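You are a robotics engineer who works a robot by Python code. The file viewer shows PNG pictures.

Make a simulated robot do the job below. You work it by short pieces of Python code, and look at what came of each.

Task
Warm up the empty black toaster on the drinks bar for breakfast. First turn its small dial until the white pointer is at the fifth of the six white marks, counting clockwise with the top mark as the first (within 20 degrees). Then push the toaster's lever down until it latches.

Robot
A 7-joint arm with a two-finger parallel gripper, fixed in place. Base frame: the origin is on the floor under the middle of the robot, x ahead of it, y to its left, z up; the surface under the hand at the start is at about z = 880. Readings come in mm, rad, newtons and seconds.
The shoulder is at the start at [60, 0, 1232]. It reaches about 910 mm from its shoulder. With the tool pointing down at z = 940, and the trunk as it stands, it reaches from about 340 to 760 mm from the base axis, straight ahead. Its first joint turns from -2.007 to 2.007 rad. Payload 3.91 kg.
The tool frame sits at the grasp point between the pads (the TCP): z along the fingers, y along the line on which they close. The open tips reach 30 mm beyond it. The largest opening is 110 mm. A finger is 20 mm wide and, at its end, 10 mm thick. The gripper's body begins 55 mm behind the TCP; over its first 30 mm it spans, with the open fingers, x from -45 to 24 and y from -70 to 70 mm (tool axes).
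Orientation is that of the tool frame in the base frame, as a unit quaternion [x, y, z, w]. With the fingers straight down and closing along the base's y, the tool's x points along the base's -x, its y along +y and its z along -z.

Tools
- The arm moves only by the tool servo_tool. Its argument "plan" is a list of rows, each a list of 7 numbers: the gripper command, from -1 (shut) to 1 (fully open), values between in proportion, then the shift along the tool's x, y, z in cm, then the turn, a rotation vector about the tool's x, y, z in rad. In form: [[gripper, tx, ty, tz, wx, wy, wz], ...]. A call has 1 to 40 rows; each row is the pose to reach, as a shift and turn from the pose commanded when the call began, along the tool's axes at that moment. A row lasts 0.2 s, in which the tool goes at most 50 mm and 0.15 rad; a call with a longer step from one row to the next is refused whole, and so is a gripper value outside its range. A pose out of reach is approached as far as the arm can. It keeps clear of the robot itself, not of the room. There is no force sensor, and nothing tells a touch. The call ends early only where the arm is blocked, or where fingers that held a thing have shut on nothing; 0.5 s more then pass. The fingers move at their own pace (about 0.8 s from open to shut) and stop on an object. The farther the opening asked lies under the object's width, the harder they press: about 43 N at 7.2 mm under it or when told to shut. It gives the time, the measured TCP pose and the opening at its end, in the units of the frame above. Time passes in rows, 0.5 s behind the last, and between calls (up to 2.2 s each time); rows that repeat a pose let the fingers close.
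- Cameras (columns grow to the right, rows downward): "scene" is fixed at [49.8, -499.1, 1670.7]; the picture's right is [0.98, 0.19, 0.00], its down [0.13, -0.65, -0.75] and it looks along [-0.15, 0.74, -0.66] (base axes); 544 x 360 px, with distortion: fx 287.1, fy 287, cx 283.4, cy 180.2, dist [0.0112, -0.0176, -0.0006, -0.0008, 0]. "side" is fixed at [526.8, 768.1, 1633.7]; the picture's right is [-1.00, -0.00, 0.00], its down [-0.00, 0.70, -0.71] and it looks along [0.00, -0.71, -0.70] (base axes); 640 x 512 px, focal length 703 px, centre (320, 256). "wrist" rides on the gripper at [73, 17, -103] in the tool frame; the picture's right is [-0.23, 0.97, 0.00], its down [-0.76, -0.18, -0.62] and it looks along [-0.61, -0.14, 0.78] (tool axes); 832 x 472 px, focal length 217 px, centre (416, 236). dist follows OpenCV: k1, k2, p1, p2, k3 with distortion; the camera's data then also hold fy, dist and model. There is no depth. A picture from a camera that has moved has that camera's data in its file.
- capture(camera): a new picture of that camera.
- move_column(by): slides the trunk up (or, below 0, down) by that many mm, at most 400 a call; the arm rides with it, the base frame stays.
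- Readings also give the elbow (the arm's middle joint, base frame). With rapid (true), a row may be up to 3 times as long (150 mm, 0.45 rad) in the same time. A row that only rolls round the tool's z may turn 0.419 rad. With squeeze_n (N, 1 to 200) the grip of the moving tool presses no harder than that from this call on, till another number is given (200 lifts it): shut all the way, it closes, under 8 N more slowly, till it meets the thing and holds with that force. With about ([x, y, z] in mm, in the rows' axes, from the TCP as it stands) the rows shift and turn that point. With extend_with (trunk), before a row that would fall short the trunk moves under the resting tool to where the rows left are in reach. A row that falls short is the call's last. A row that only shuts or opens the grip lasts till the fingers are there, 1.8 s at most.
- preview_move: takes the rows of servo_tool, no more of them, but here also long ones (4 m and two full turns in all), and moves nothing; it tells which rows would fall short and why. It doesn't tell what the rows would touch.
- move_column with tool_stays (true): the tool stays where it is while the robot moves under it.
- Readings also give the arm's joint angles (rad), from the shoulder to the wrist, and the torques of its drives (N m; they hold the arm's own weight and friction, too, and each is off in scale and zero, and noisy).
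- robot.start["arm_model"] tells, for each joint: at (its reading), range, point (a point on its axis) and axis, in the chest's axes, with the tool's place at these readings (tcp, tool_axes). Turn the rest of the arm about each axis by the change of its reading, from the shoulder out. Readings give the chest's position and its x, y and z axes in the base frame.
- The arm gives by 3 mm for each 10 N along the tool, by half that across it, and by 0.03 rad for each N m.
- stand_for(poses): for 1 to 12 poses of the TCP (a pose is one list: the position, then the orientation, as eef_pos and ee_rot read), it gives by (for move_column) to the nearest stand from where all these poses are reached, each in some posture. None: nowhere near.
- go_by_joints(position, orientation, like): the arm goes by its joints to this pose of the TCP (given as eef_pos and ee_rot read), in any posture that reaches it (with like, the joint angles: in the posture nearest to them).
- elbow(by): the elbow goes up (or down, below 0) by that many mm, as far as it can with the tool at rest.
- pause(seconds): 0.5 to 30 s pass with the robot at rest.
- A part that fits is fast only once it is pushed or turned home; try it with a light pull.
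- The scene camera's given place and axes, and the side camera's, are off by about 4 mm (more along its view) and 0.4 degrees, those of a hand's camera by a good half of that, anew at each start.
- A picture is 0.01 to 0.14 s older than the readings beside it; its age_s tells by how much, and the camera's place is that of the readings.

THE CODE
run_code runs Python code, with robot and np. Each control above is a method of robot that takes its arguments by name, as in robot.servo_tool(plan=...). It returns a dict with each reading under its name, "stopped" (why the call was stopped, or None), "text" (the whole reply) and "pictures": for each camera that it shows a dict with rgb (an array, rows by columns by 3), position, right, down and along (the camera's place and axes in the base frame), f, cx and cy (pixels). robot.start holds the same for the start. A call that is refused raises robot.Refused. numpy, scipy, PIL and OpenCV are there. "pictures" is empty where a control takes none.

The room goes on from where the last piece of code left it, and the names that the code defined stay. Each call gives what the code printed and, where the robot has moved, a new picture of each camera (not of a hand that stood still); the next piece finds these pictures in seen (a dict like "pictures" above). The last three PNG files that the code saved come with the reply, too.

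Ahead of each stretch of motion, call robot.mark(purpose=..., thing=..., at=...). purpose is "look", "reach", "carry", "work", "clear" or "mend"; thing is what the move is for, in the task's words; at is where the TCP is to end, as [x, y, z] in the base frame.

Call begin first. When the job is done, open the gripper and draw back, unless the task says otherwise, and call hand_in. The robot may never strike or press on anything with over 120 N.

Request:
begin()

```text
The code runs in /workdir/runs/start0.
time_s: 0.0
eef_pos: [404.6, 363.0, 1332.8]
ee_rot: [0.0, 1.0, 0.001, 0.0]
width: 110.0
joint angles: [-0.852, 0.408, -0.058, 1.398, 0.024, 1.335, 0.792]
joint torques: [2.42, -15.1, -1.36, -8.08, 0.1, -0.23, -0.01]
elbow: [184.8, 136.7, 1574.4]
trunk travel left (down, up): [-817.0, 173.0]
chest position: [-0.0, -0.7, 1231.7]
chest axes: [[1.0, 0.0, -0.0002], [0.0, 1.0, -0.0001], [0.0002, 0.0001, 1.0]]
at 0 s; pictures: scene, wrist, side
```

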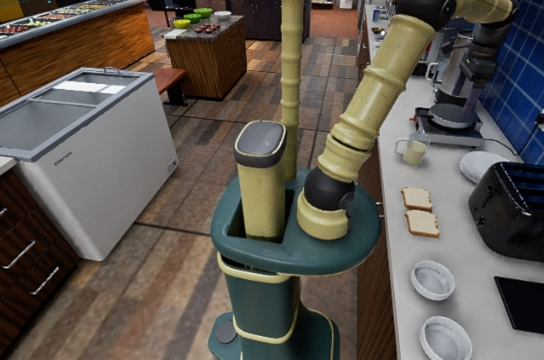

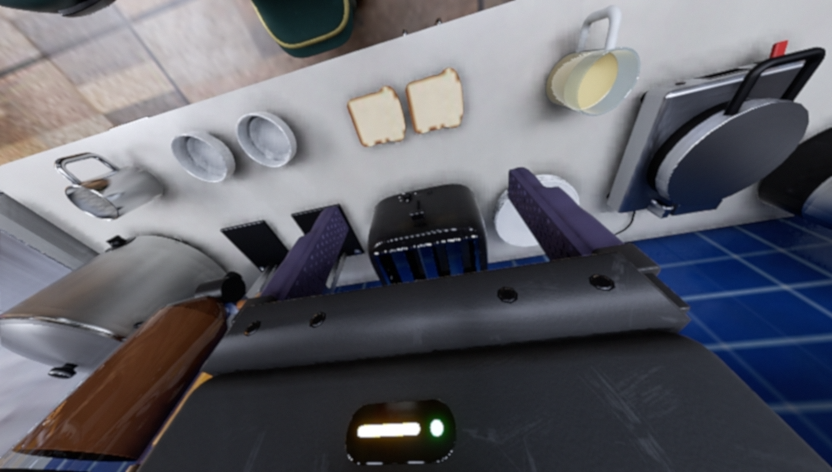

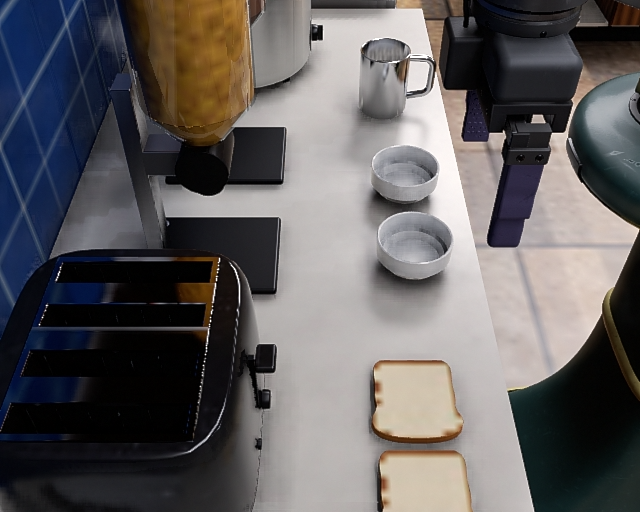

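```python
from PIL import Image
import cv2, json
S=robot.start
print(S.keys())
print(S['arm_model'])
for k,p in S['pictures'].items():
    print(k,{a:(b if a!='rgb' else b.shape) for a,b in p.items()})
def crop(p,box,s,name,gamma=1.0):
    im=p['rgb'][box[1]:box[3],box[0]:box[2]]
    im=(255*(im/255.)**gamma).astype(np.uint8)
    im=cv2.resize(im,None,fx=s,fy=s,interpolation=cv2.INTER_CUBIC)
    Image.fromarray(im).save(name)
P0=S['pictures']
crop(P0['wrist'],(350,165,510,295),7,'a.png',0.55)
crop(P0['side'],(180,300,330,480),6,'b.png',0.55)
crop(P0['scene'],(430,130,544,290),6,'c.png',0.55)
```

```text
dict_keys(['stopped', 'text', 'time_s', 'eef_pos', 'ee_rot', 'width', 'joint angles', 'joint torques', 'elbow', 'trunk travel left (down, up)', 'chest position', 'chest axes', 'pictures', 'arm_model'])
{'at': [-0.8519, 0.40823, -0.05829, 1.39853, 0.02391, 1.3357, 0.79273], 'range': [[-1.95477, 1.95477], [-0.31416, 2.70526], [-2.56563, 2.56563], [0.03491, 2.56563], [-2.86234, 2.86234], [-2.00713, 2.00713], [-3.00197, 3.00197]], 'point': [[59.8, -0.1, -99.8], [59.8, -0.1, 0.2], [90.3, 34.7, 107.2], [185.6, 140.3, 342.0], [259.2, 216.2, 355.2], [403.7, 363.0, 305.9], [403.7, 363.0, 235.9]], 'axis': [[0.0002, 0.0001, -1.0], [-0.7525, 0.6586, 0.0], [0.2613, 0.2987, 0.9179], [-0.7161, 0.6977, -0.0231], [0.6825, 0.6928, -0.2329], [-0.7124, 0.7018, 0.0001], [0.0, 0.0001, -1.0]], 'slides': [False, False, False, False, False, False, False], 'tcp': [403.7, 363.0, 100.9], 'tool_axes': [[-1.0, 0.0, 0.0], [0.0, 1.0, 0.0001], [0.0, 0.0001, -1.0]]}
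scene {'position': array([  49.8, -499.1, 1670.7]), 'right': array([0.9809, 0.1947, 0.    ]), 'down': array([ 0.1285, -0.6473, -0.7514]), 'along': array([-0.1463,  0.737 , -0.6599]), 'f': 287.1, 'cx': 283.4, 'cy': 180.2, 'fy': 287.0, 'dist': array([ 0.0112, -0.0176, -0.0006, -0.0008,  0.    ]), 'model': 'radial', 'age_s': 0.111, 'rgb': (360, 544, 3)}
wrist {'position': array([ 331.6,  379.9, 1436.1]), 'right': array([ 0.2277,  0.9737, -0.0011]), 'down': array([ 0.7623, -0.1775,  0.6224]), 'along': array([ 0.6059, -0.1425, -0.7827]), 'f': 217.1, 'cx': 416.0, 'cy': 236.0, 'age_s': 0.11, 'rgb': (472, 832, 3)}
side {'position': array([ 526.8,  768.1, 1633.7]), 'right': array([-1.    , -0.0017,  0.    ]), 'down': array([-0.0012,  0.7023, -0.7119]), 'along': array([ 0.0012, -0.7119, -0.7023]), 'f': 703.4, 'cx': 320.0, 'cy': 256.0, 'age_s': 0.13, 'rgb': (512, 640, 3)}
at 0 s; pictures: a.png, b.png, c.png
```

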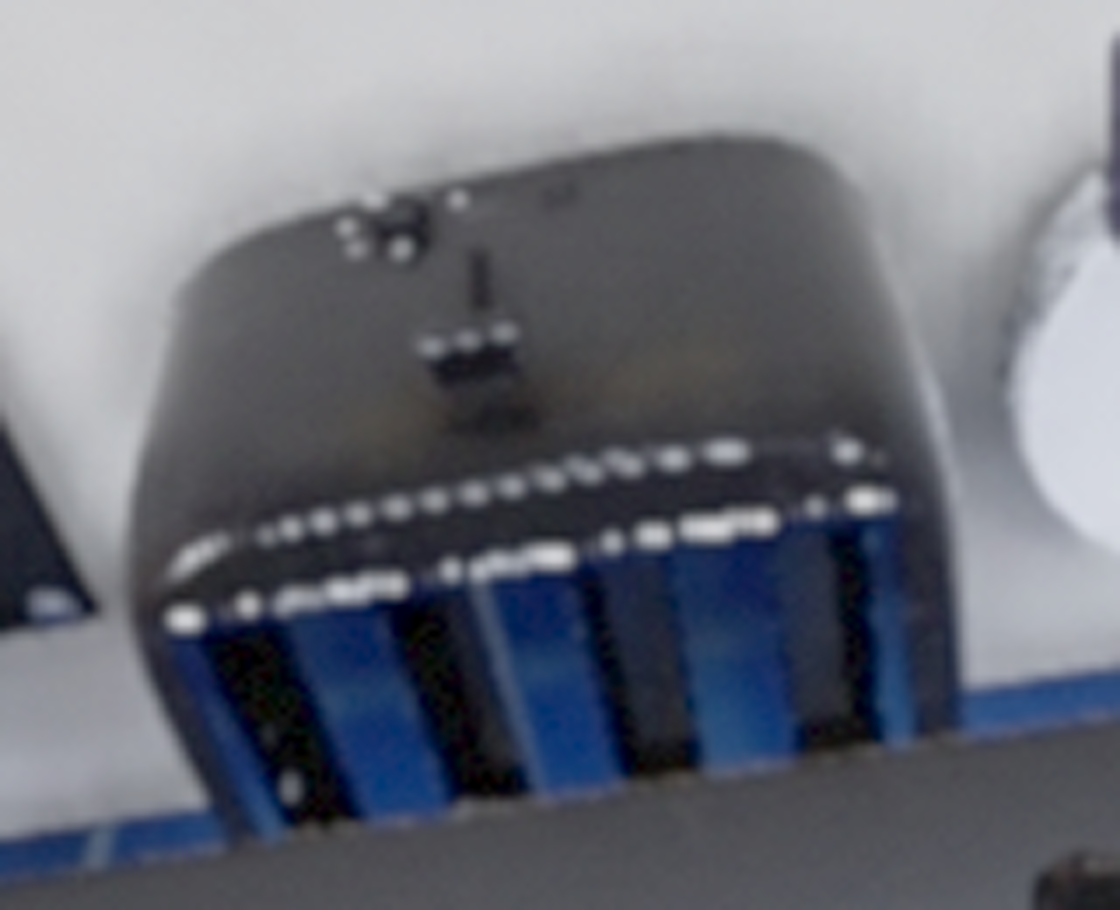

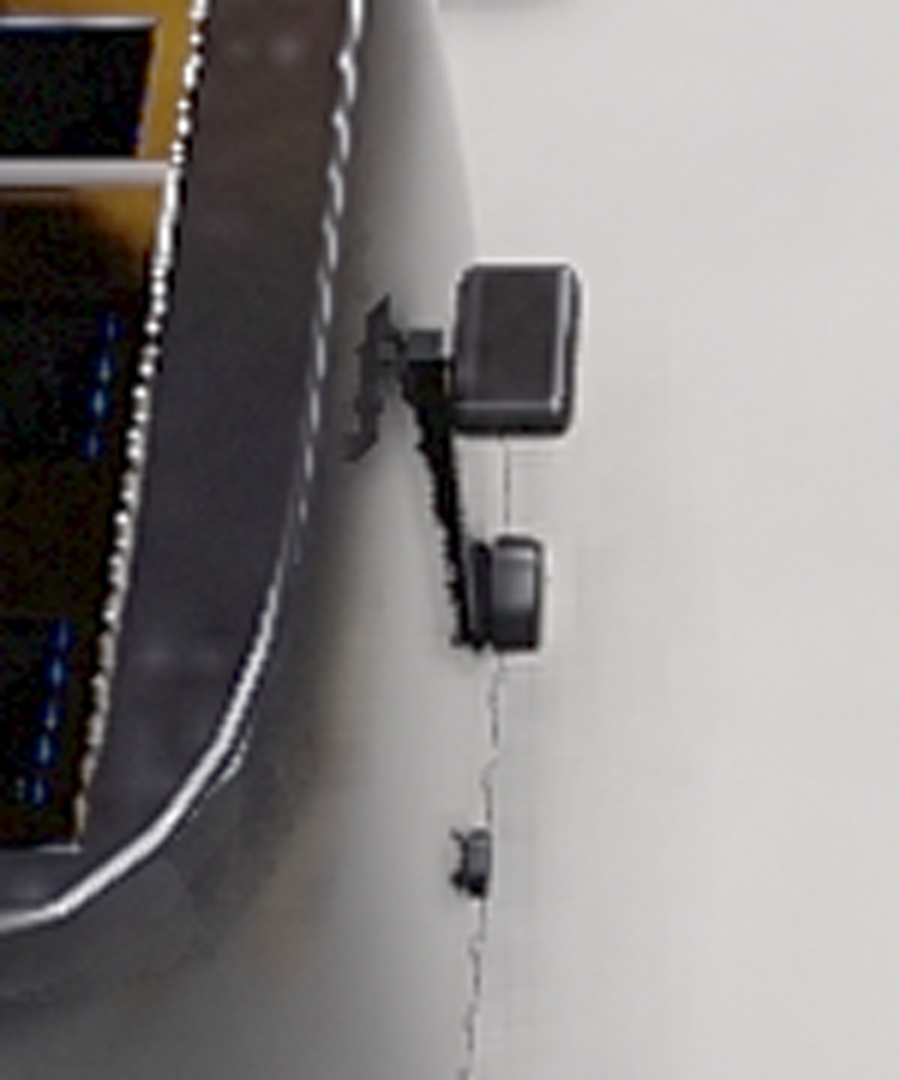

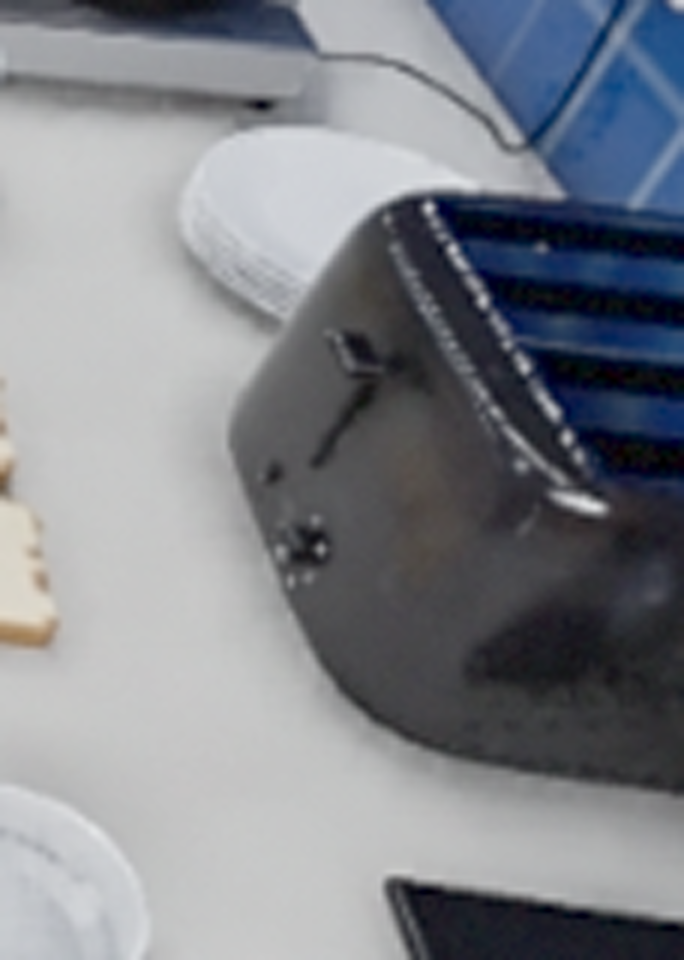

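```python
def ray(p,uv):
    u,v=uv
    if 'dist' in p:
        K=np.array([[p['f'],0,p['cx']],[0,p['fy'],p['cy']],[0,0,1]])
        x,y=cv2.undistortPoints(np.array([[[u,v]]],float),K,np.array(p['dist']))[0,0]
    else:
        x,y=(u-p['cx'])/p['f'],(v-p['cy'])/p['f']
    d=x*np.array(p['right'])+y*np.array(p['down'])+np.array(p['along'])
    return np.array(p['position'],float),d/np.linalg.norm(d)
def tri(*obs):
    A=np.zeros((3,3));b=np.zeros(3);R=[]
    for p,uv in obs:
        o,d=ray(p,uv);M=np.eye(3)-np.outer(d,d);A+=M;b+=M@o;R.append((o,M))
    X=np.linalg.solve(A,b)
    return X.round(1),[round(float(np.linalg.norm(M@(X-o))),1) for o,M in R]
def proj(p,X):
    d=np.array(X,float)-p['position']
    x,y,z=d@p['right'],d@p['down'],d@p['along']
    if 'dist' in p:
        K=np.array([[p['f'],0,p['cx']],[0,p['fy'],p['cy']],[0,0,1]])
        return cv2.projectPoints(np.array([[x,y,z]]),np.zeros(3),np.zeros(3),K,np.array(p['dist']))[0][0,0]
    return np.array([p['cx']+p['f']*x/z,p['cy']+p['f']*y/z])
def onplane(p,uv,ax,val):
    o,d=ray(p,uv);return (o+d*(val-o[ax])/d[ax]).round(1)
w=lambda x,y:(350+x/7,165+y/7)
s=lambda x,y:(180+x/6,300+y/6)
c=lambda x,y:(430+x/6,130+y/6)
W,Sd,Sc=P0['wrist'],P0['side'],P0['scene']
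print('dial',tri((W,w(397,222)),(Sd,s(520,595)),(Sc,c(303,545))))
print('dial',tri((Sd,s(520,595)),(Sc,c(303,545))))
print('lever',tri((W,w(470,355)),(Sd,s(515,340)),(Sc,c(355,350))))
print('button',tri((W,w(560,192)),(Sd,s(475,862)),(Sc,c(273,470))))
print('bread',tri((Sd,(376,362)),(Sc,(439,234)),(W,(363,146))))
for uv in [(376,362),(450,362),(463,436),(375,438),(380,452),(465,452),(414,240),(405,165),(423,10),(535,510)]:
    print(uv,onplane(Sd,uv,2,890))
for uv in [(58,257),(220,257),(193,441),(0,441)]:
    print(uv,onplane(Sd,uv,2,1060))
print('top corner',tri((Sd,(193,441)),(Sc,c(428,205)),(W,w(885,500))))
print('top corner',tri((Sd,(220,257)),(Sc,c(600,500)),(W,w(175,620))))
print('bowl',tri((Sd,(414,238)),(Sc,(433,277)),(W,(265,139))))
print('disp knob',tri((Sd,(203,170)),(W,(232,287))))
```

```text
dial (array([597. , 284. , 906.1]), [8.1, 5.8, 4.4])
dial (array([593.7, 278.6, 905.4]), [0.9, 0.9])
lever (array([ 585.3,  315.9, 1029.7]), [7.4, 5.5, 6.5])
button (array([600. , 346.6, 905.5]), [8.8, 6.0, 5.5])
bread (array([454.5, 212.2, 883.7]), [4.5, 2.5, 5.1])
(376, 362) [454.6 211.2 890. ]
(450, 362) [358.  211.1 890. ]
(463, 436) [356.6 320.3 890. ]
(375, 438) [461.9 323.2 890. ]
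(380, 452) [457.1 341.7 890. ]
(465, 452) [357.3 341.6 890. ]
(414, 240) [383.3 -21.1 890. ]
(405, 165) [ 381.2 -210.5  890. ]
(423, 10) [ 289.2 -803.1  890. ]
(535, 510) [290.4 412.4 890. ]
(58, 257) [ 831.6  188.7 1060. ]
(220, 257) [ 643.7  188.4 1060. ]
(193, 441) [ 643.8  428.3 1060. ]
(0, 441) [ 820.8  428.6 1060. ]
top corner (array([ 647.5,  432.2, 1056.4]), [6.2, 9.2, 11.8])
top corner (array([ 647.5,  194.7, 1055.6]), [8.5, 8.2, 11.6])
bowl (array([386.4,  12.2, 918.5]), [5.7, 0.6, 5.6])
disp knob (array([ 688.2, -145.5, 1020.4]), [75.5, 75.5])
at 0 s; pictures: none, as the robot has not moved
```

```python
crop(Sd,(420,0,640,260),4,'a.png',0.55)
crop(Sc,(420,0,544,140),7,'b.png',0.55)
# average a few frames for the marks
ims=[robot.capture(camera='scene')['pictures']['scene']['rgb'].astype(float) for i in range(6)]
pa=dict(Sc);pa['rgb']=np.mean(ims,0)
crop(pa,(465,200,497,236),24,'c.png',0.6)
print(proj(Sc,W['position']),proj(Sc,S['eef_pos']),proj(Sd,S['eef_pos']))
for dy in(55,65,-55):
  for dx in(-10,10):
    print(dy,dx,proj(Sd,np.array(S['eef_pos'])+[dx,dy,-30]),proj(W,np.array(S['eef_pos'])+[dx,dy,-30]))
```

```text
[452.08514192  45.68619607] [467.02668147  88.05436892] [493.02992941 157.23518206]
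55 -10 [514.00666772 241.17302708] [497.70718766 169.95003729]
55 10 [484.77951952 241.13870515] [497.69743997 197.50000666]
65 -10 [516.89309497 251.36471856] [514.14886168 166.41543434]
65 10 [487.2271843  251.32936593] [512.7907012  194.52093853]
-55 -10 [487.10146143 146.17338279] [337.09526337 204.47811393]
-55 10 [461.96396641 146.14793492] [348.89151829 226.87092734]
at 0 s; pictures: a.png, b.png, c.png
```

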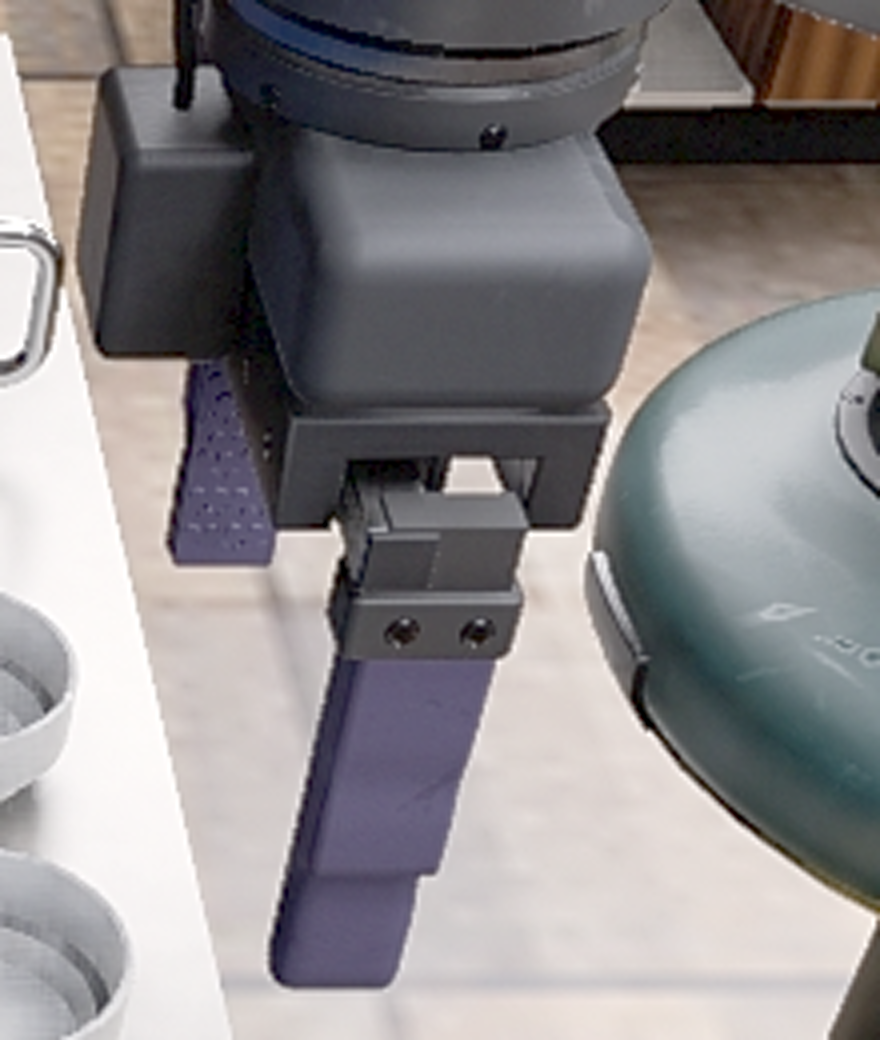

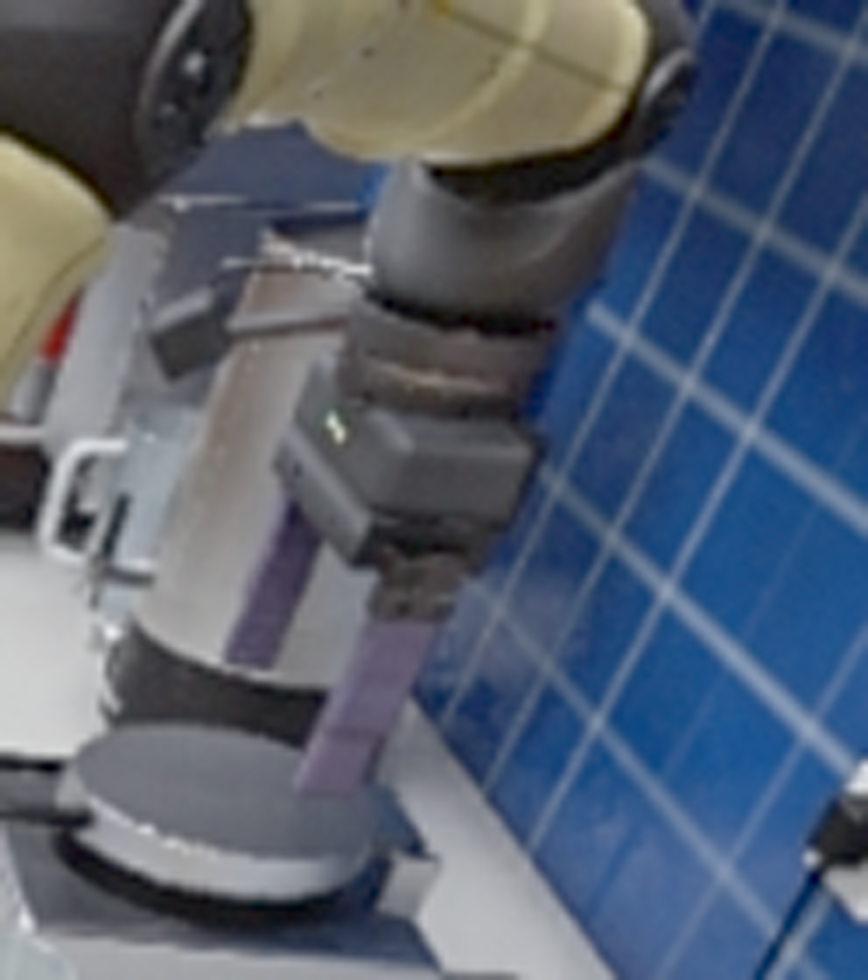

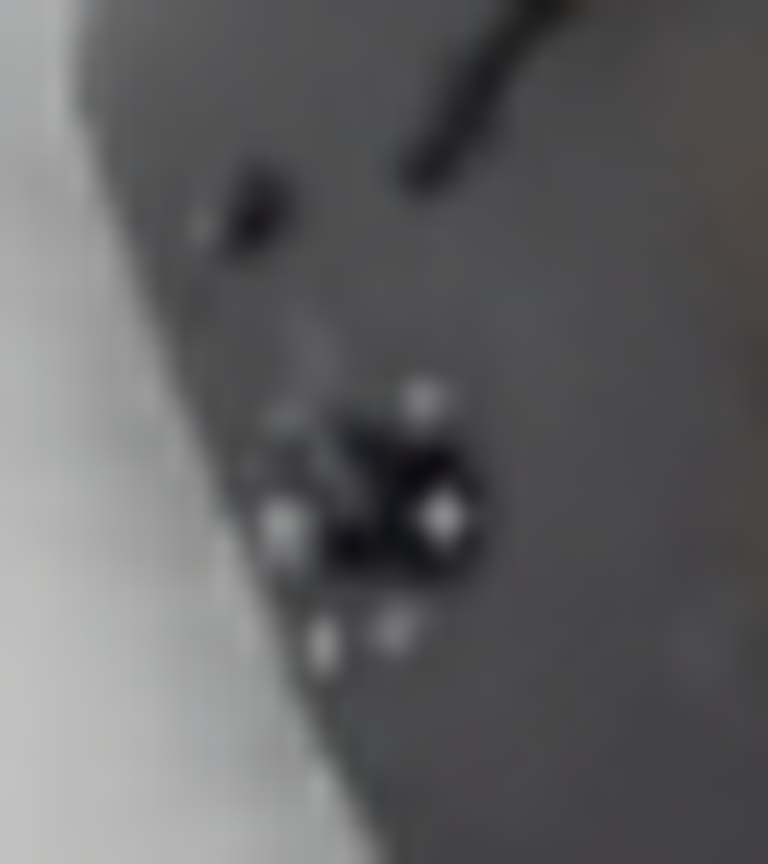

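```python
from scipy.spatial.transform import Rotation as Rot, Slerp
AM=S['arm_model']
def fk(q,chest=(0,-0.7,1231.7)):
    R=np.eye(3);t=np.zeros(3);pts=[]
    for i in range(7):
        p=np.array(AM['point'][i]);a=np.array(AM['axis'][i]);a=a/np.linalg.norm(a)
        pts.append(R@p+t+chest)
        Ri=Rot.from_rotvec(a*(q[i]-AM['at'][i])).as_matrix()
        t=t+R@(p-Ri@p);R=R@Ri
    return R@np.array(AM['tcp'])+t+chest,R@np.array(AM['tool_axes']).T,np.array(pts)
def ik(q,p,R):
    q=np.array(q,float)
    for it in range(30):
        p0,R0,_=fk(q)
        e=np.r_[(p-p0)/300,Rot.from_matrix(R@R0.T).as_rotvec()]
        if np.linalg.norm(e)<1e-4:break
        J=np.zeros((6,7))
        for j in range(7):
            qq=q.copy();qq[j]+=1e-4;p1,R1,_=fk(qq)
            J[:,j]=np.r_[(p1-p0)/300,Rot.from_matrix(R1@R0.T).as_rotvec()]/1e-4
        q+=J.T@np.linalg.solve(J@J.T+1e-4*np.eye(6),e)
    return q
def Rtool(al,th=0):
    a=np.radians(al)
    R=np.array([[-np.sin(a),0,-np.cos(a)],[0,1,0],[np.cos(a),0,-np.sin(a)]]).T
    return Rot.from_rotvec([np.radians(th),0,0]).as_matrix()@R
cmd=[np.array(S['eef_pos'],float),Rot.from_quat(S['ee_rot']).as_matrix()]
G=lambda wmm:wmm/55.-1
def rows(poses):
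    p0,R0=cmd
    return [[float(g)]+list(map(float,R0.T@(p-p0)/10))+list(map(float,Rot.from_matrix(R0.T@R).as_rotvec())) for g,p,R in poses]
def seg(p0,R0,p1,R1,g0,g1,n=None,step=40,rstep=0.12,ease=False):
    rv=Rot.from_matrix(R1@R0.T).as_rotvec()
    if n is None:n=int(max(1,np.ceil(np.linalg.norm(p1-p0)/step),np.ceil(np.linalg.norm(rv)/rstep)))
    out=[]
    for i in range(1,n+1):
        u=i/n
        if ease:u=0.5*u+0.5*(3*u*u-2*u**3)
        out.append((g0+(g1-g0)*u,p0+(p1-p0)*u,Rot.from_rotvec(rv*u).as_matrix()@R0))
    return out
def go(poses,**k):
    global last
    r=robot.servo_tool(plan=rows(poses),**k);last=r
    print(r['text'])
    if r['stopped']: print('STOPPED',r['stopped']);cmd[0]=np.array(r['eef_pos'],float);cmd[1]=Rot.from_quat(r['ee_rot']).as_matrix()
    else:
        cmd[0],cmd[1]=poses[-1][1].copy(),poses[-1][2].copy()
        print('err',(np.array(r['eef_pos'])-cmd[0]).round(1),Rot.from_matrix(Rot.from_quat(r['ee_rot']).as_matrix()@cmd[1].T).as_rotvec().round(3))
    return r
D=np.array([596,280,906.])
R1=Rtool(50);p1=D-R1[:,2]*85
print(p1)
path=seg(cmd[0],cmd[1],p1,R1,1,G(50),n=11,ease=True)
q=np.array(S['joint angles'])
for g,p,R in path:
    q=ik(q,p,R);print(q.round(2),fk(q)[2][3].round())
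for th in list(range(0,-46,-15))+list(range(-30,46,15)):
    R=Rtool(50,th);q=ik(q,D-R[:,2]*28,R);print(th,q.round(2),fk(q)[2][3].round())
print(robot.preview_move(plan=rows(path))['text'])
pp=path+[(0,D-Rtool(50,th)[:,2]*28,Rtool(50,th)) for th in list(range(0,-46,-15))+list(range(-30,46,15))]
print(robot.preview_move(plan=rows(pp)))
```

```text
[541.36305318 280.         971.11377767]
[-0.85  0.41 -0.07  1.46 -0.    1.24  0.79] [ 186.  140. 1574.]
[-0.86  0.41 -0.08  1.55 -0.04  1.11  0.8 ] [ 187.  141. 1573.]
[-0.86  0.43 -0.1   1.64 -0.08  0.96  0.81] [ 190.  145. 1570.]
[-0.87  0.46 -0.14  1.74 -0.14  0.78  0.85] [ 196.  154. 1563.]
[-0.9   0.51 -0.19  1.82 -0.21  0.6   0.9 ] [ 204.  169. 1553.]
[-0.94  0.59 -0.27  1.89 -0.28  0.41  0.98] [ 212.  191. 1536.]
[-1.01  0.68 -0.38  1.93 -0.34  0.22  1.07] [ 217.  222. 1511.]
[-1.08  0.8  -0.5   1.96 -0.36  0.05  1.14] [ 218.  258. 1478.]
[-1.14  0.93 -0.6   1.97 -0.33 -0.1   1.19] [ 217.  290. 1439.]
[-1.17  1.05 -0.67  1.96 -0.28 -0.2   1.22] [ 217.  314. 1401.]
[-1.19  1.13 -0.71  1.95 -0.24 -0.27  1.23] [ 216.  329. 1371.]
0 [-1.1   1.25 -0.67  1.79 -0.24 -0.26  1.24] [ 251.  326. 1326.]
-15 [-1.19  1.32 -0.73  1.67 -0.26  0.03  1.2 ] [ 227.  345. 1302.]
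-30 [-1.23  1.4  -0.76  1.52 -0.3   0.33  1.15] [ 214.  356. 1271.]
-45 [-1.24  1.5  -0.78  1.35 -0.35  0.61  1.08] [ 211.  359. 1234.]
-30 [-1.23  1.4  -0.76  1.52 -0.31  0.33  1.15] [ 215.  355. 1272.]
-15 [-1.19  1.32 -0.73  1.67 -0.26  0.03  1.21] [ 227.  345. 1302.]
0 [-1.1   1.25 -0.67  1.79 -0.24 -0.26  1.24] [ 252.  326. 1326.]
15 [-0.98  1.21 -0.58  1.88 -0.25 -0.55  1.28] [ 286.  298. 1340.]
30 [-0.84  1.21 -0.48  1.93 -0.29 -0.84  1.34] [ 324.  266. 1339.]
45 [-0.7   1.25 -0.39  1.94 -0.34 -1.11  1.41] [ 359.  233. 1323.]
every row is in reach
{'stopped': None, 'text': 'every row is in reach', 'every row is in reach': '', 'pictures': {}}
at 0 s; pictures: scene, wrist, side
```

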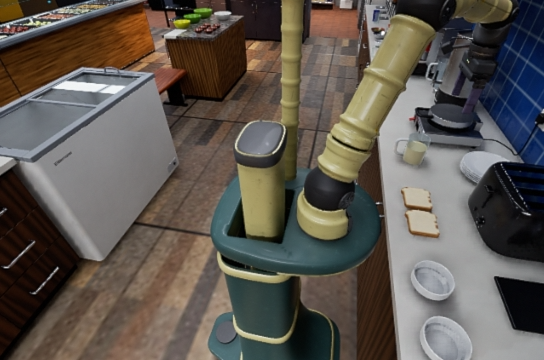

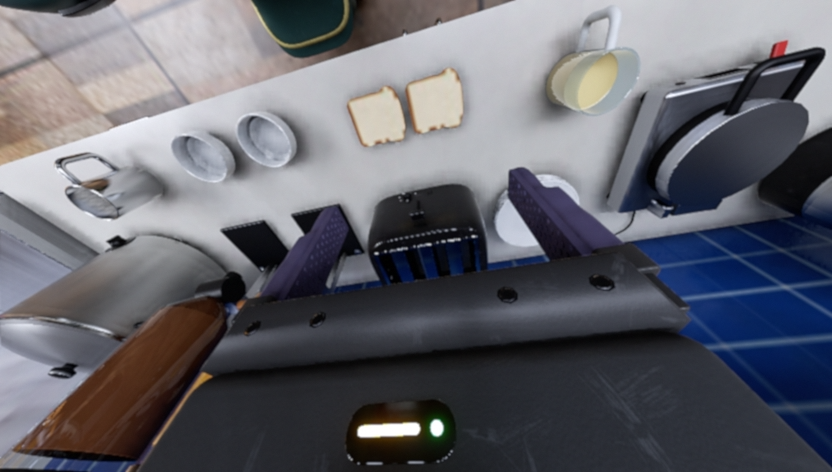

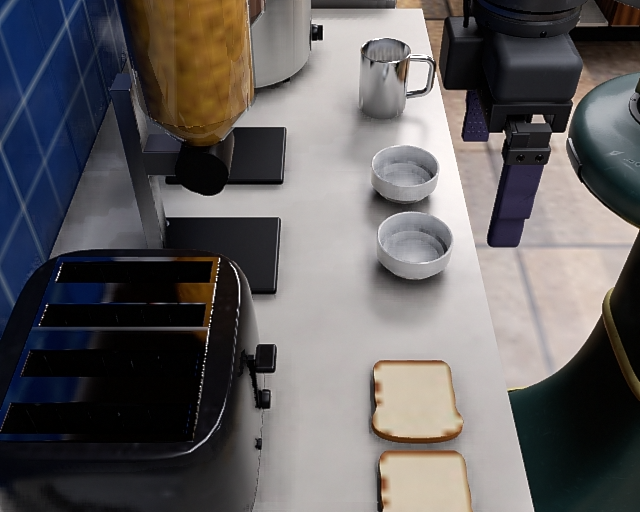

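```python
p1=D-R1[:,2]*80+np.array([-8,0,0])
robot.mark(purpose='reach',thing="toaster's dial",at=p1.round().tolist())
r=go(seg(cmd[0],cmd[1],p1,R1,1,G(50),n=11,ease=True))
P1={k:robot.capture(camera=k)['pictures'][k] for k in('wrist','side','scene')}
u,v=proj(P1['wrist'],D).astype(int);print(u,v)
crop(P1['wrist'],(u-50,v-50,u+50,v+50),10,'a.png',0.6)
```

```text
time_s: 2.7
eef_pos: [538.3, 279.7, 967.7]
ee_rot: [-0.001, 0.94, -0.001, 0.341]
width: 50.5
joint angles: [-1.196, 1.134, -0.698, 1.958, -0.197, -0.281, 1.194]
joint torques: [1.98, -18.27, -6.77, -3.15, 0.32, -0.46, 0.13]
elbow: [216.0, 330.0, 1371.7]
joints allow a turn about the tool's z of: [4.538, -3.491]
trunk travel left (down, up): [-817.0, 173.0]
chest position: [0.1, -0.9, 1231.7]
chest axes: [[1.0, 0.0, -0.0002], [0.0, 1.0, 0.0001], [0.0002, -0.0001, 1.0]]
err [ 1.7 -0.3  0.4] [-0.003  0.002  0.001]
416 176
at 3 s; pictures: scene, wrist, side, a.png
```

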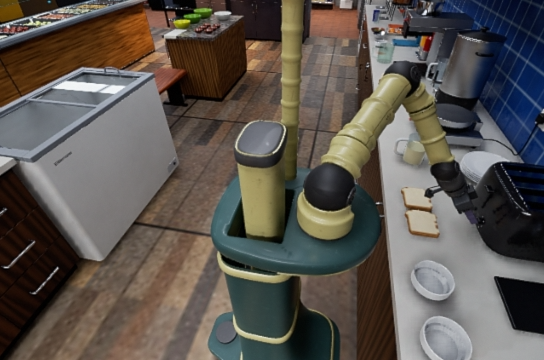

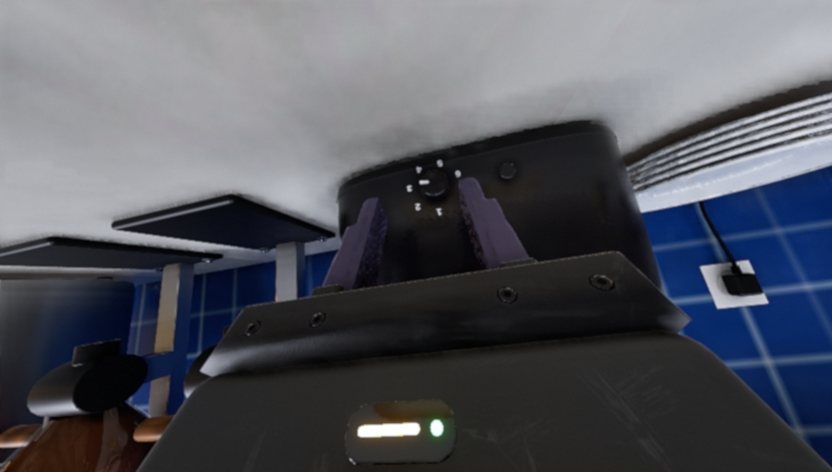

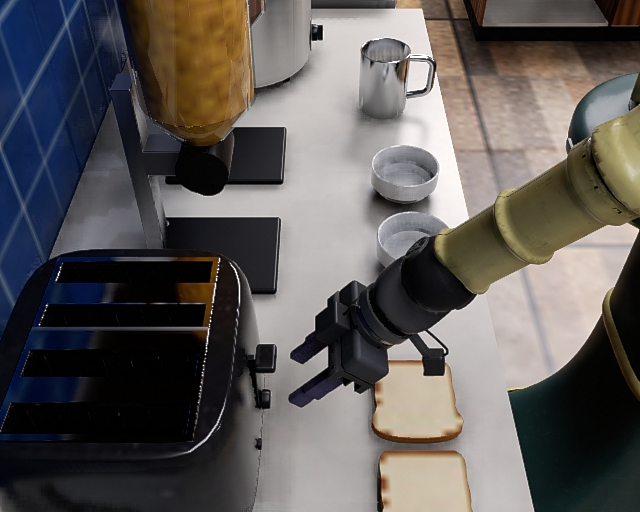

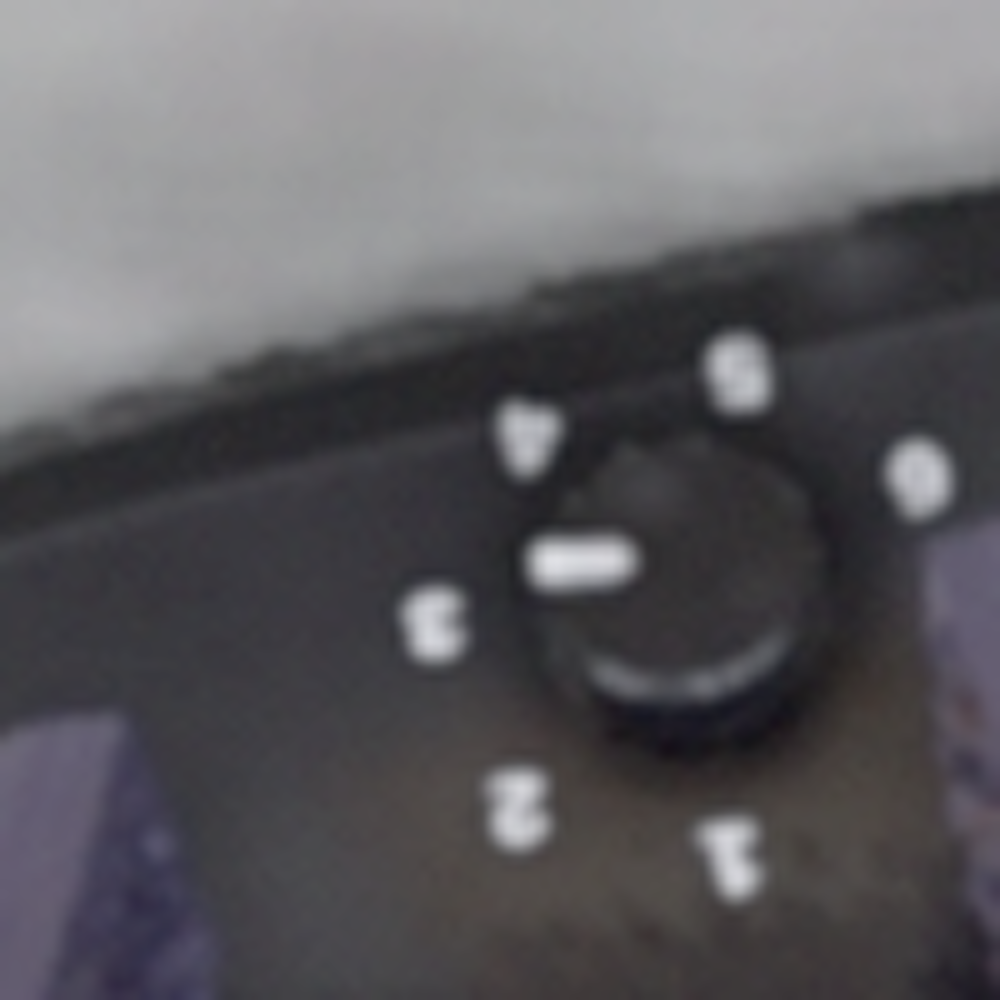

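```python
def avg(cam,n=6):
    ps=[robot.capture(camera=cam)['pictures'][cam] for i in range(n)]
    p=dict(ps[-1]);p['rgb']=np.mean([x['rgb'].astype(float) for x in ps],0);return p
P1={k:avg(k) for k in('wrist','side','scene')}
rr=robot.capture(camera='wrist');print(rr['text'])
print({a:b for a,b in P1['wrist'].items() if a!='rgb'})
crop(P1['side'],(235,325,345,455),8,'a.png',0.6)
crop(P1['wrist'],(340,130,540,280),6,'b.png',0.5)
crop(P1['scene'],(450,170,510,240),14,'c.png',0.5)
```

```text
taken
{'position': array([415.1, 297.5, 999.5]), 'right': array([0.1736, 0.974 , 0.1453]), 'down': array([ 0.1852, -0.1772,  0.9666]), 'along': array([ 0.9672, -0.1409, -0.2111]), 'f': 217.1, 'cx': 416.0, 'cy': 236.0, 'age_s': 0.117}
at 3 s; pictures: a.png, b.png, c.png
```

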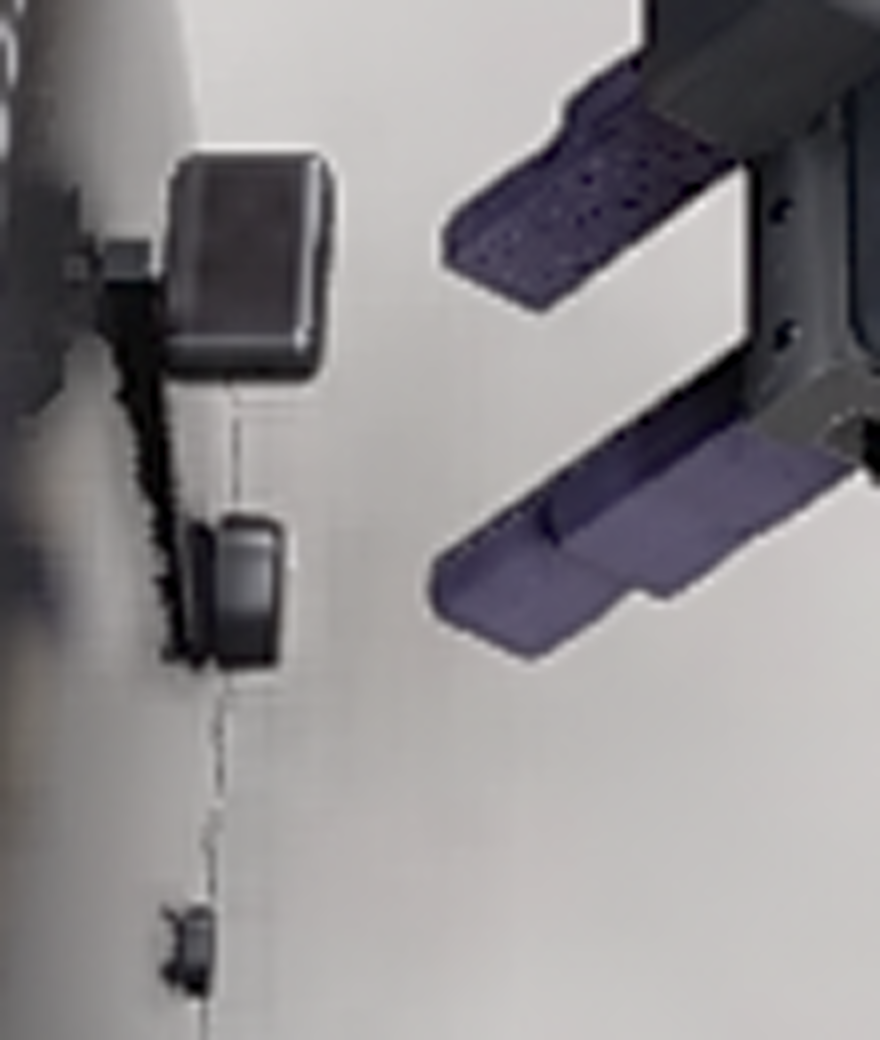

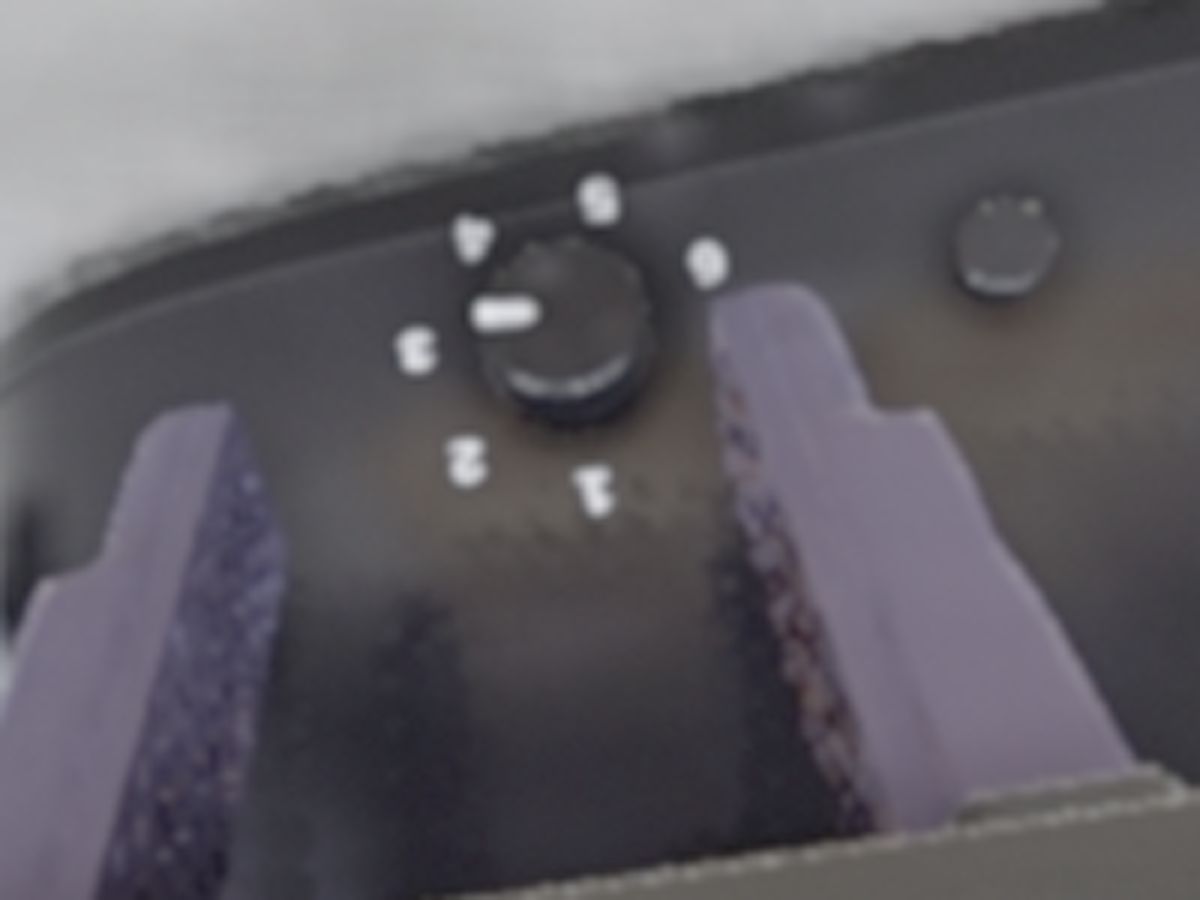

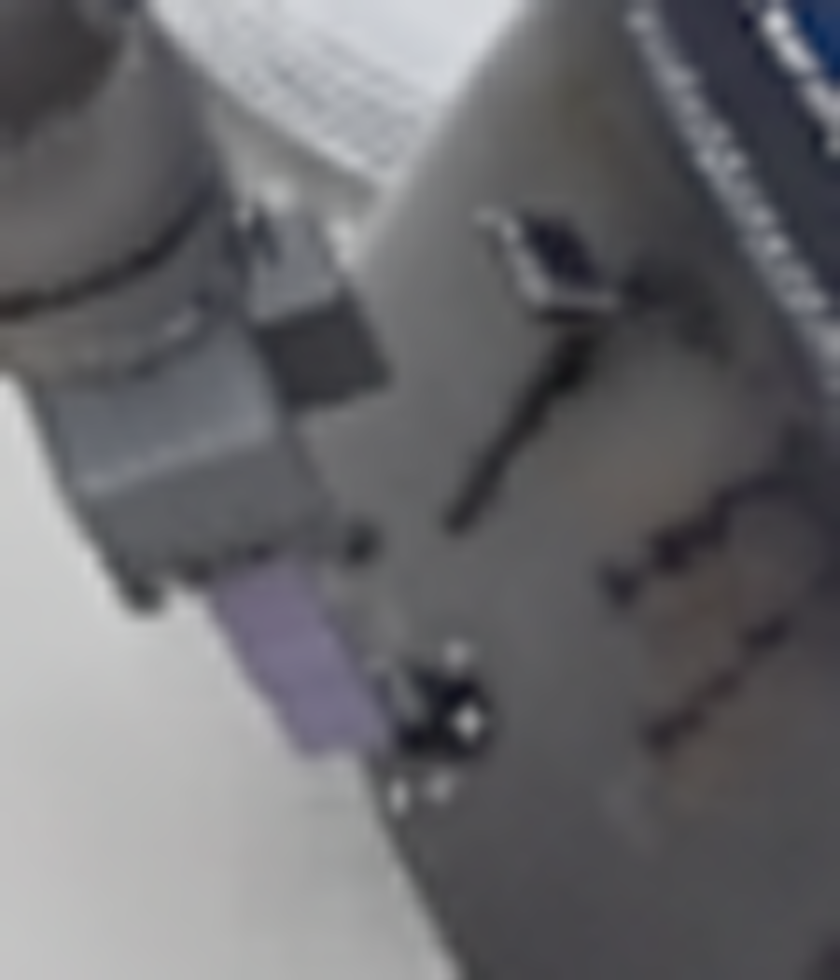

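```python
from scipy.optimize import least_squares
T0=(np.array(S['eef_pos']),Rot.from_quat(S['ee_rot']).as_matrix())
T1=(np.array(r['eef_pos']),Rot.from_quat(r['ee_rot']).as_matrix())
tp=lambda T,v:T[0]+T[1]@np.array(v,float)
def corr(p,x):
    A=np.array([p['right'],p['down'],p['along']]).T
    A2=A@Rot.from_rotvec(x[3:]).as_matrix()
    q=dict(p);q['position']=p['position']+A@x[:3];q['right'],q['down'],q['along']=A2.T;return q
w1=lambda x,y:(340+x/6,130+y/6)
s1=lambda x,y:(235+x/8,325+y/8)
c1=lambda x,y:(450+x/14,170+y/14)
W1=P1['wrist']
h=25.25
OBS=[('w',W1,tp(T1,(10,-h,30)),w1(230,403),.5),('w',W1,tp(T1,(-10,-h,30)),w1(287,545),1),('w',W1,tp(T1,(10,h,30)),w1(710,298),.5),
('s',Sd,tp(T1,(-10,-h,30)),s1(443,264),.5),('s',Sd,tp(T1,(10,-h,30)),s1(542,313),.5),('s',Sd,tp(T1,(-10,h,30)),s1(430,568),1),
('s',Sd,tp(T0,(-10,-55,30)),(463,141),1),('s',Sd,tp(T0,(10,-55,30)),(488.3,141),1),
('c',Sc,tp(T1,(10,-h-9,29)),c1(300,755),.7),('c',Sc,tp(T1,(-10,-h-9,29)),c1(388,745),.7),
('w',W1,'dial',w1(560,312),.5),('s',Sd,'dial',s1(283,595),.5),('w',W,'dial',w(393,213),1.5),('c',Sc,'dial',(465+305/24,200+490/24),1),
('w',W1,'btn',w1(1006,240),.5),('s',Sd,'btn',s1(213,950),.5),('w',W,'btn',w(560,188),1),('c',Sc,'btn',(465+240/24,200+215/24),1),
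('w',W1,'m1',w1(596,490),.4),('c',Sc,'m1',c1(468,720),.4),('w',W,'m1',w(402,248),.4),
('w',W1,'m2',w1(467,461),.4),('c',Sc,'m2',c1(440,787),.4),('w',W,'m2',w(355,247),.4),
('w',W1,'m3',w1(416,351),.4),('c',Sc,'m3',c1(400,797),.4),('w',W,'m3',w(345,225),.4),
('w',W1,'m6',w1(707,263),.4),('w',W,'m6',w(458,198),.4),
('s',Sd,'lev',s1(248,250),.7),('c',Sc,'lev',c1(555,258),.7),('w',W,'lev',w(474,362),1),
('s',Sd,'levA',s1(303,337),.5),('c',Sc,'levA',c1(490,218),.7),('w',W,'levA',w(507,332),.7),
('s',Sd,'levB',s1(315,165),.5),('c',Sc,'levB',c1(545,300),.7),('w',W,'levB',w(430,347),.7),
('s',Sd,'tA',(193,441),1),('c',Sc,'tA',c(428,205),1),('w',W,'tA',w(885,500),1),
('s',Sd,'tB',(220,257),1),('c',Sc,'tB',c(600,500),1.5),('w',W,'tB',w(175,620),1)]
def BA(OBS,verbose=True):
    names=sorted({o[2] for o in OBS if isinstance(o[2],str)})
    def res(x,show=False):
        C={'w':x[:6],'s':x[6:12],'c':x[12:18]};X=dict(zip(names,x[18:].reshape(-1,3)));out=[]
        for k,p,n,uv,sg in OBS:
            e=proj(corr(p,C[k]),X[n] if isinstance(n,str) else n)-uv
            if show:print(k,n if isinstance(n,str) else 'finger',e.round(1))
            out+=list(e/sg)
        out+=list(x[:6]/[2.5,2.5,3.5,.005,.005,.005])+list(x[6:12]/[4,4,7,.007,.007,.007])+list(x[12:18]/[4,4,7,.007,.007,.007])
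        return np.array(out)
    sol=least_squares(res,np.r_[np.zeros(18),np.tile([600,300,950.],len(names))],x_scale='jac')
    x=sol.x;res(x,verbose);sd=np.sqrt(np.diag(np.linalg.inv(sol.jac.T@sol.jac)))
    X=dict(zip(names,x[18:].reshape(-1,3)))
    for i,n in enumerate(names):print(n,X[n].round(1),sd[18+3*i:21+3*i].round(1))
    C={'w':x[:6],'s':x[6:12],'c':x[12:18]};print({k:v.round(4) for k,v in C.items()},sol.cost)
    return C,X
np.set_printoptions(suppress=True)
C,X=BA(OBS)
crop(W,(320,155,550,240),5,'a.png',0.6)
```

```text
w finger [ 0.4 -0.1]
w finger [0.5 1.2]
w finger [-0.4  0.3]
s finger [-0.4  0.4]
s finger [0.3 0.6]
s finger [-0.  -1.8]
s finger [-0.   0.2]
s finger [ 0.2 -0. ]
c finger [-1.   2.8]
c finger [-0.6  1.7]
w dial [0.2 0. ]
s dial [-0.1 -0.3]
w dial [ 0.3 -2. ]
c dial [-1.3  2.5]
w btn [0.1 0.2]
s btn [-0.1  0.1]
w btn [-0.5 -0.8]
c btn [-1.4  2. ]
w m1 [-0.4 -0.4]
c m1 [-0.4 -2. ]
w m1 [-0.   1.2]
w m2 [-0.4 -0.4]
c m2 [ 1. -2.]
w m2 [-0.  0.]
w m3 [0.2 0.2]
c m3 [0.6 0.7]
w m3 [-0.1 -1. ]
w m6 [ 0.1 -0. ]
w m6 [-0.3  0.2]
s lev [ 0.2 -0.2]
c lev [0.1 0.7]
w lev [1.4 0.4]
s levA [ 0.2 -0.2]
c levA [0.7 1.4]
w levA [1.4 0. ]
s levB [ 0.1 -0. ]
c levB [-0.5  0.4]
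w levB [0.2 0.6]
s tA [-0.2 -0.4]
c tA [-0.8  0.9]
w tA [ 0.9 -0.2]
s tB [-0.4  0.5]
c tB [-1.8 -1.3]
w tB [-1.3  0.7]
btn [595.9 348.9 918.2] [0.8 0.5 0.6]
dial [588.9 289.4 918. ] [0.7 0.4 0.6]
lev [ 584.1  322.8 1046.7] [0.9 1.3 1.7]
levA [ 576.6  334.7 1044.1] [0.7 1.1 1.6]
levB [ 576.3  308.7 1045.8] [0.7 1.1 1.5]
m1 [601.3 289.3 939.2] [1.3 0.4 0.6]
m2 [597.2 272.4 932.7] [1.3 0.4 0.6]
m3 [592.2 268.7 917.8] [1.3 0.4 0.7]
m6 [597.4 310.4 911.4] [1.9 0.5 1. ]
tA [ 642.1  434.5 1071.8] [1.4 1.4 2.2]
tB [ 640.6  205.7 1073.3] [1.3 2.2 2.4]
{'w': array([-3.508 , -2.2608, 10.705 , -0.0044, -0.0014,  0.0001]), 's': array([ 1.6075, -1.1878,  7.2915, -0.0055, -0.0027,  0.0083]), 'c': array([ 3.0409, -3.183 ,  4.4375,  0.0085,  0.006 , -0.0189])} 91.06785954346303
at 3 s; pictures: a.png
```

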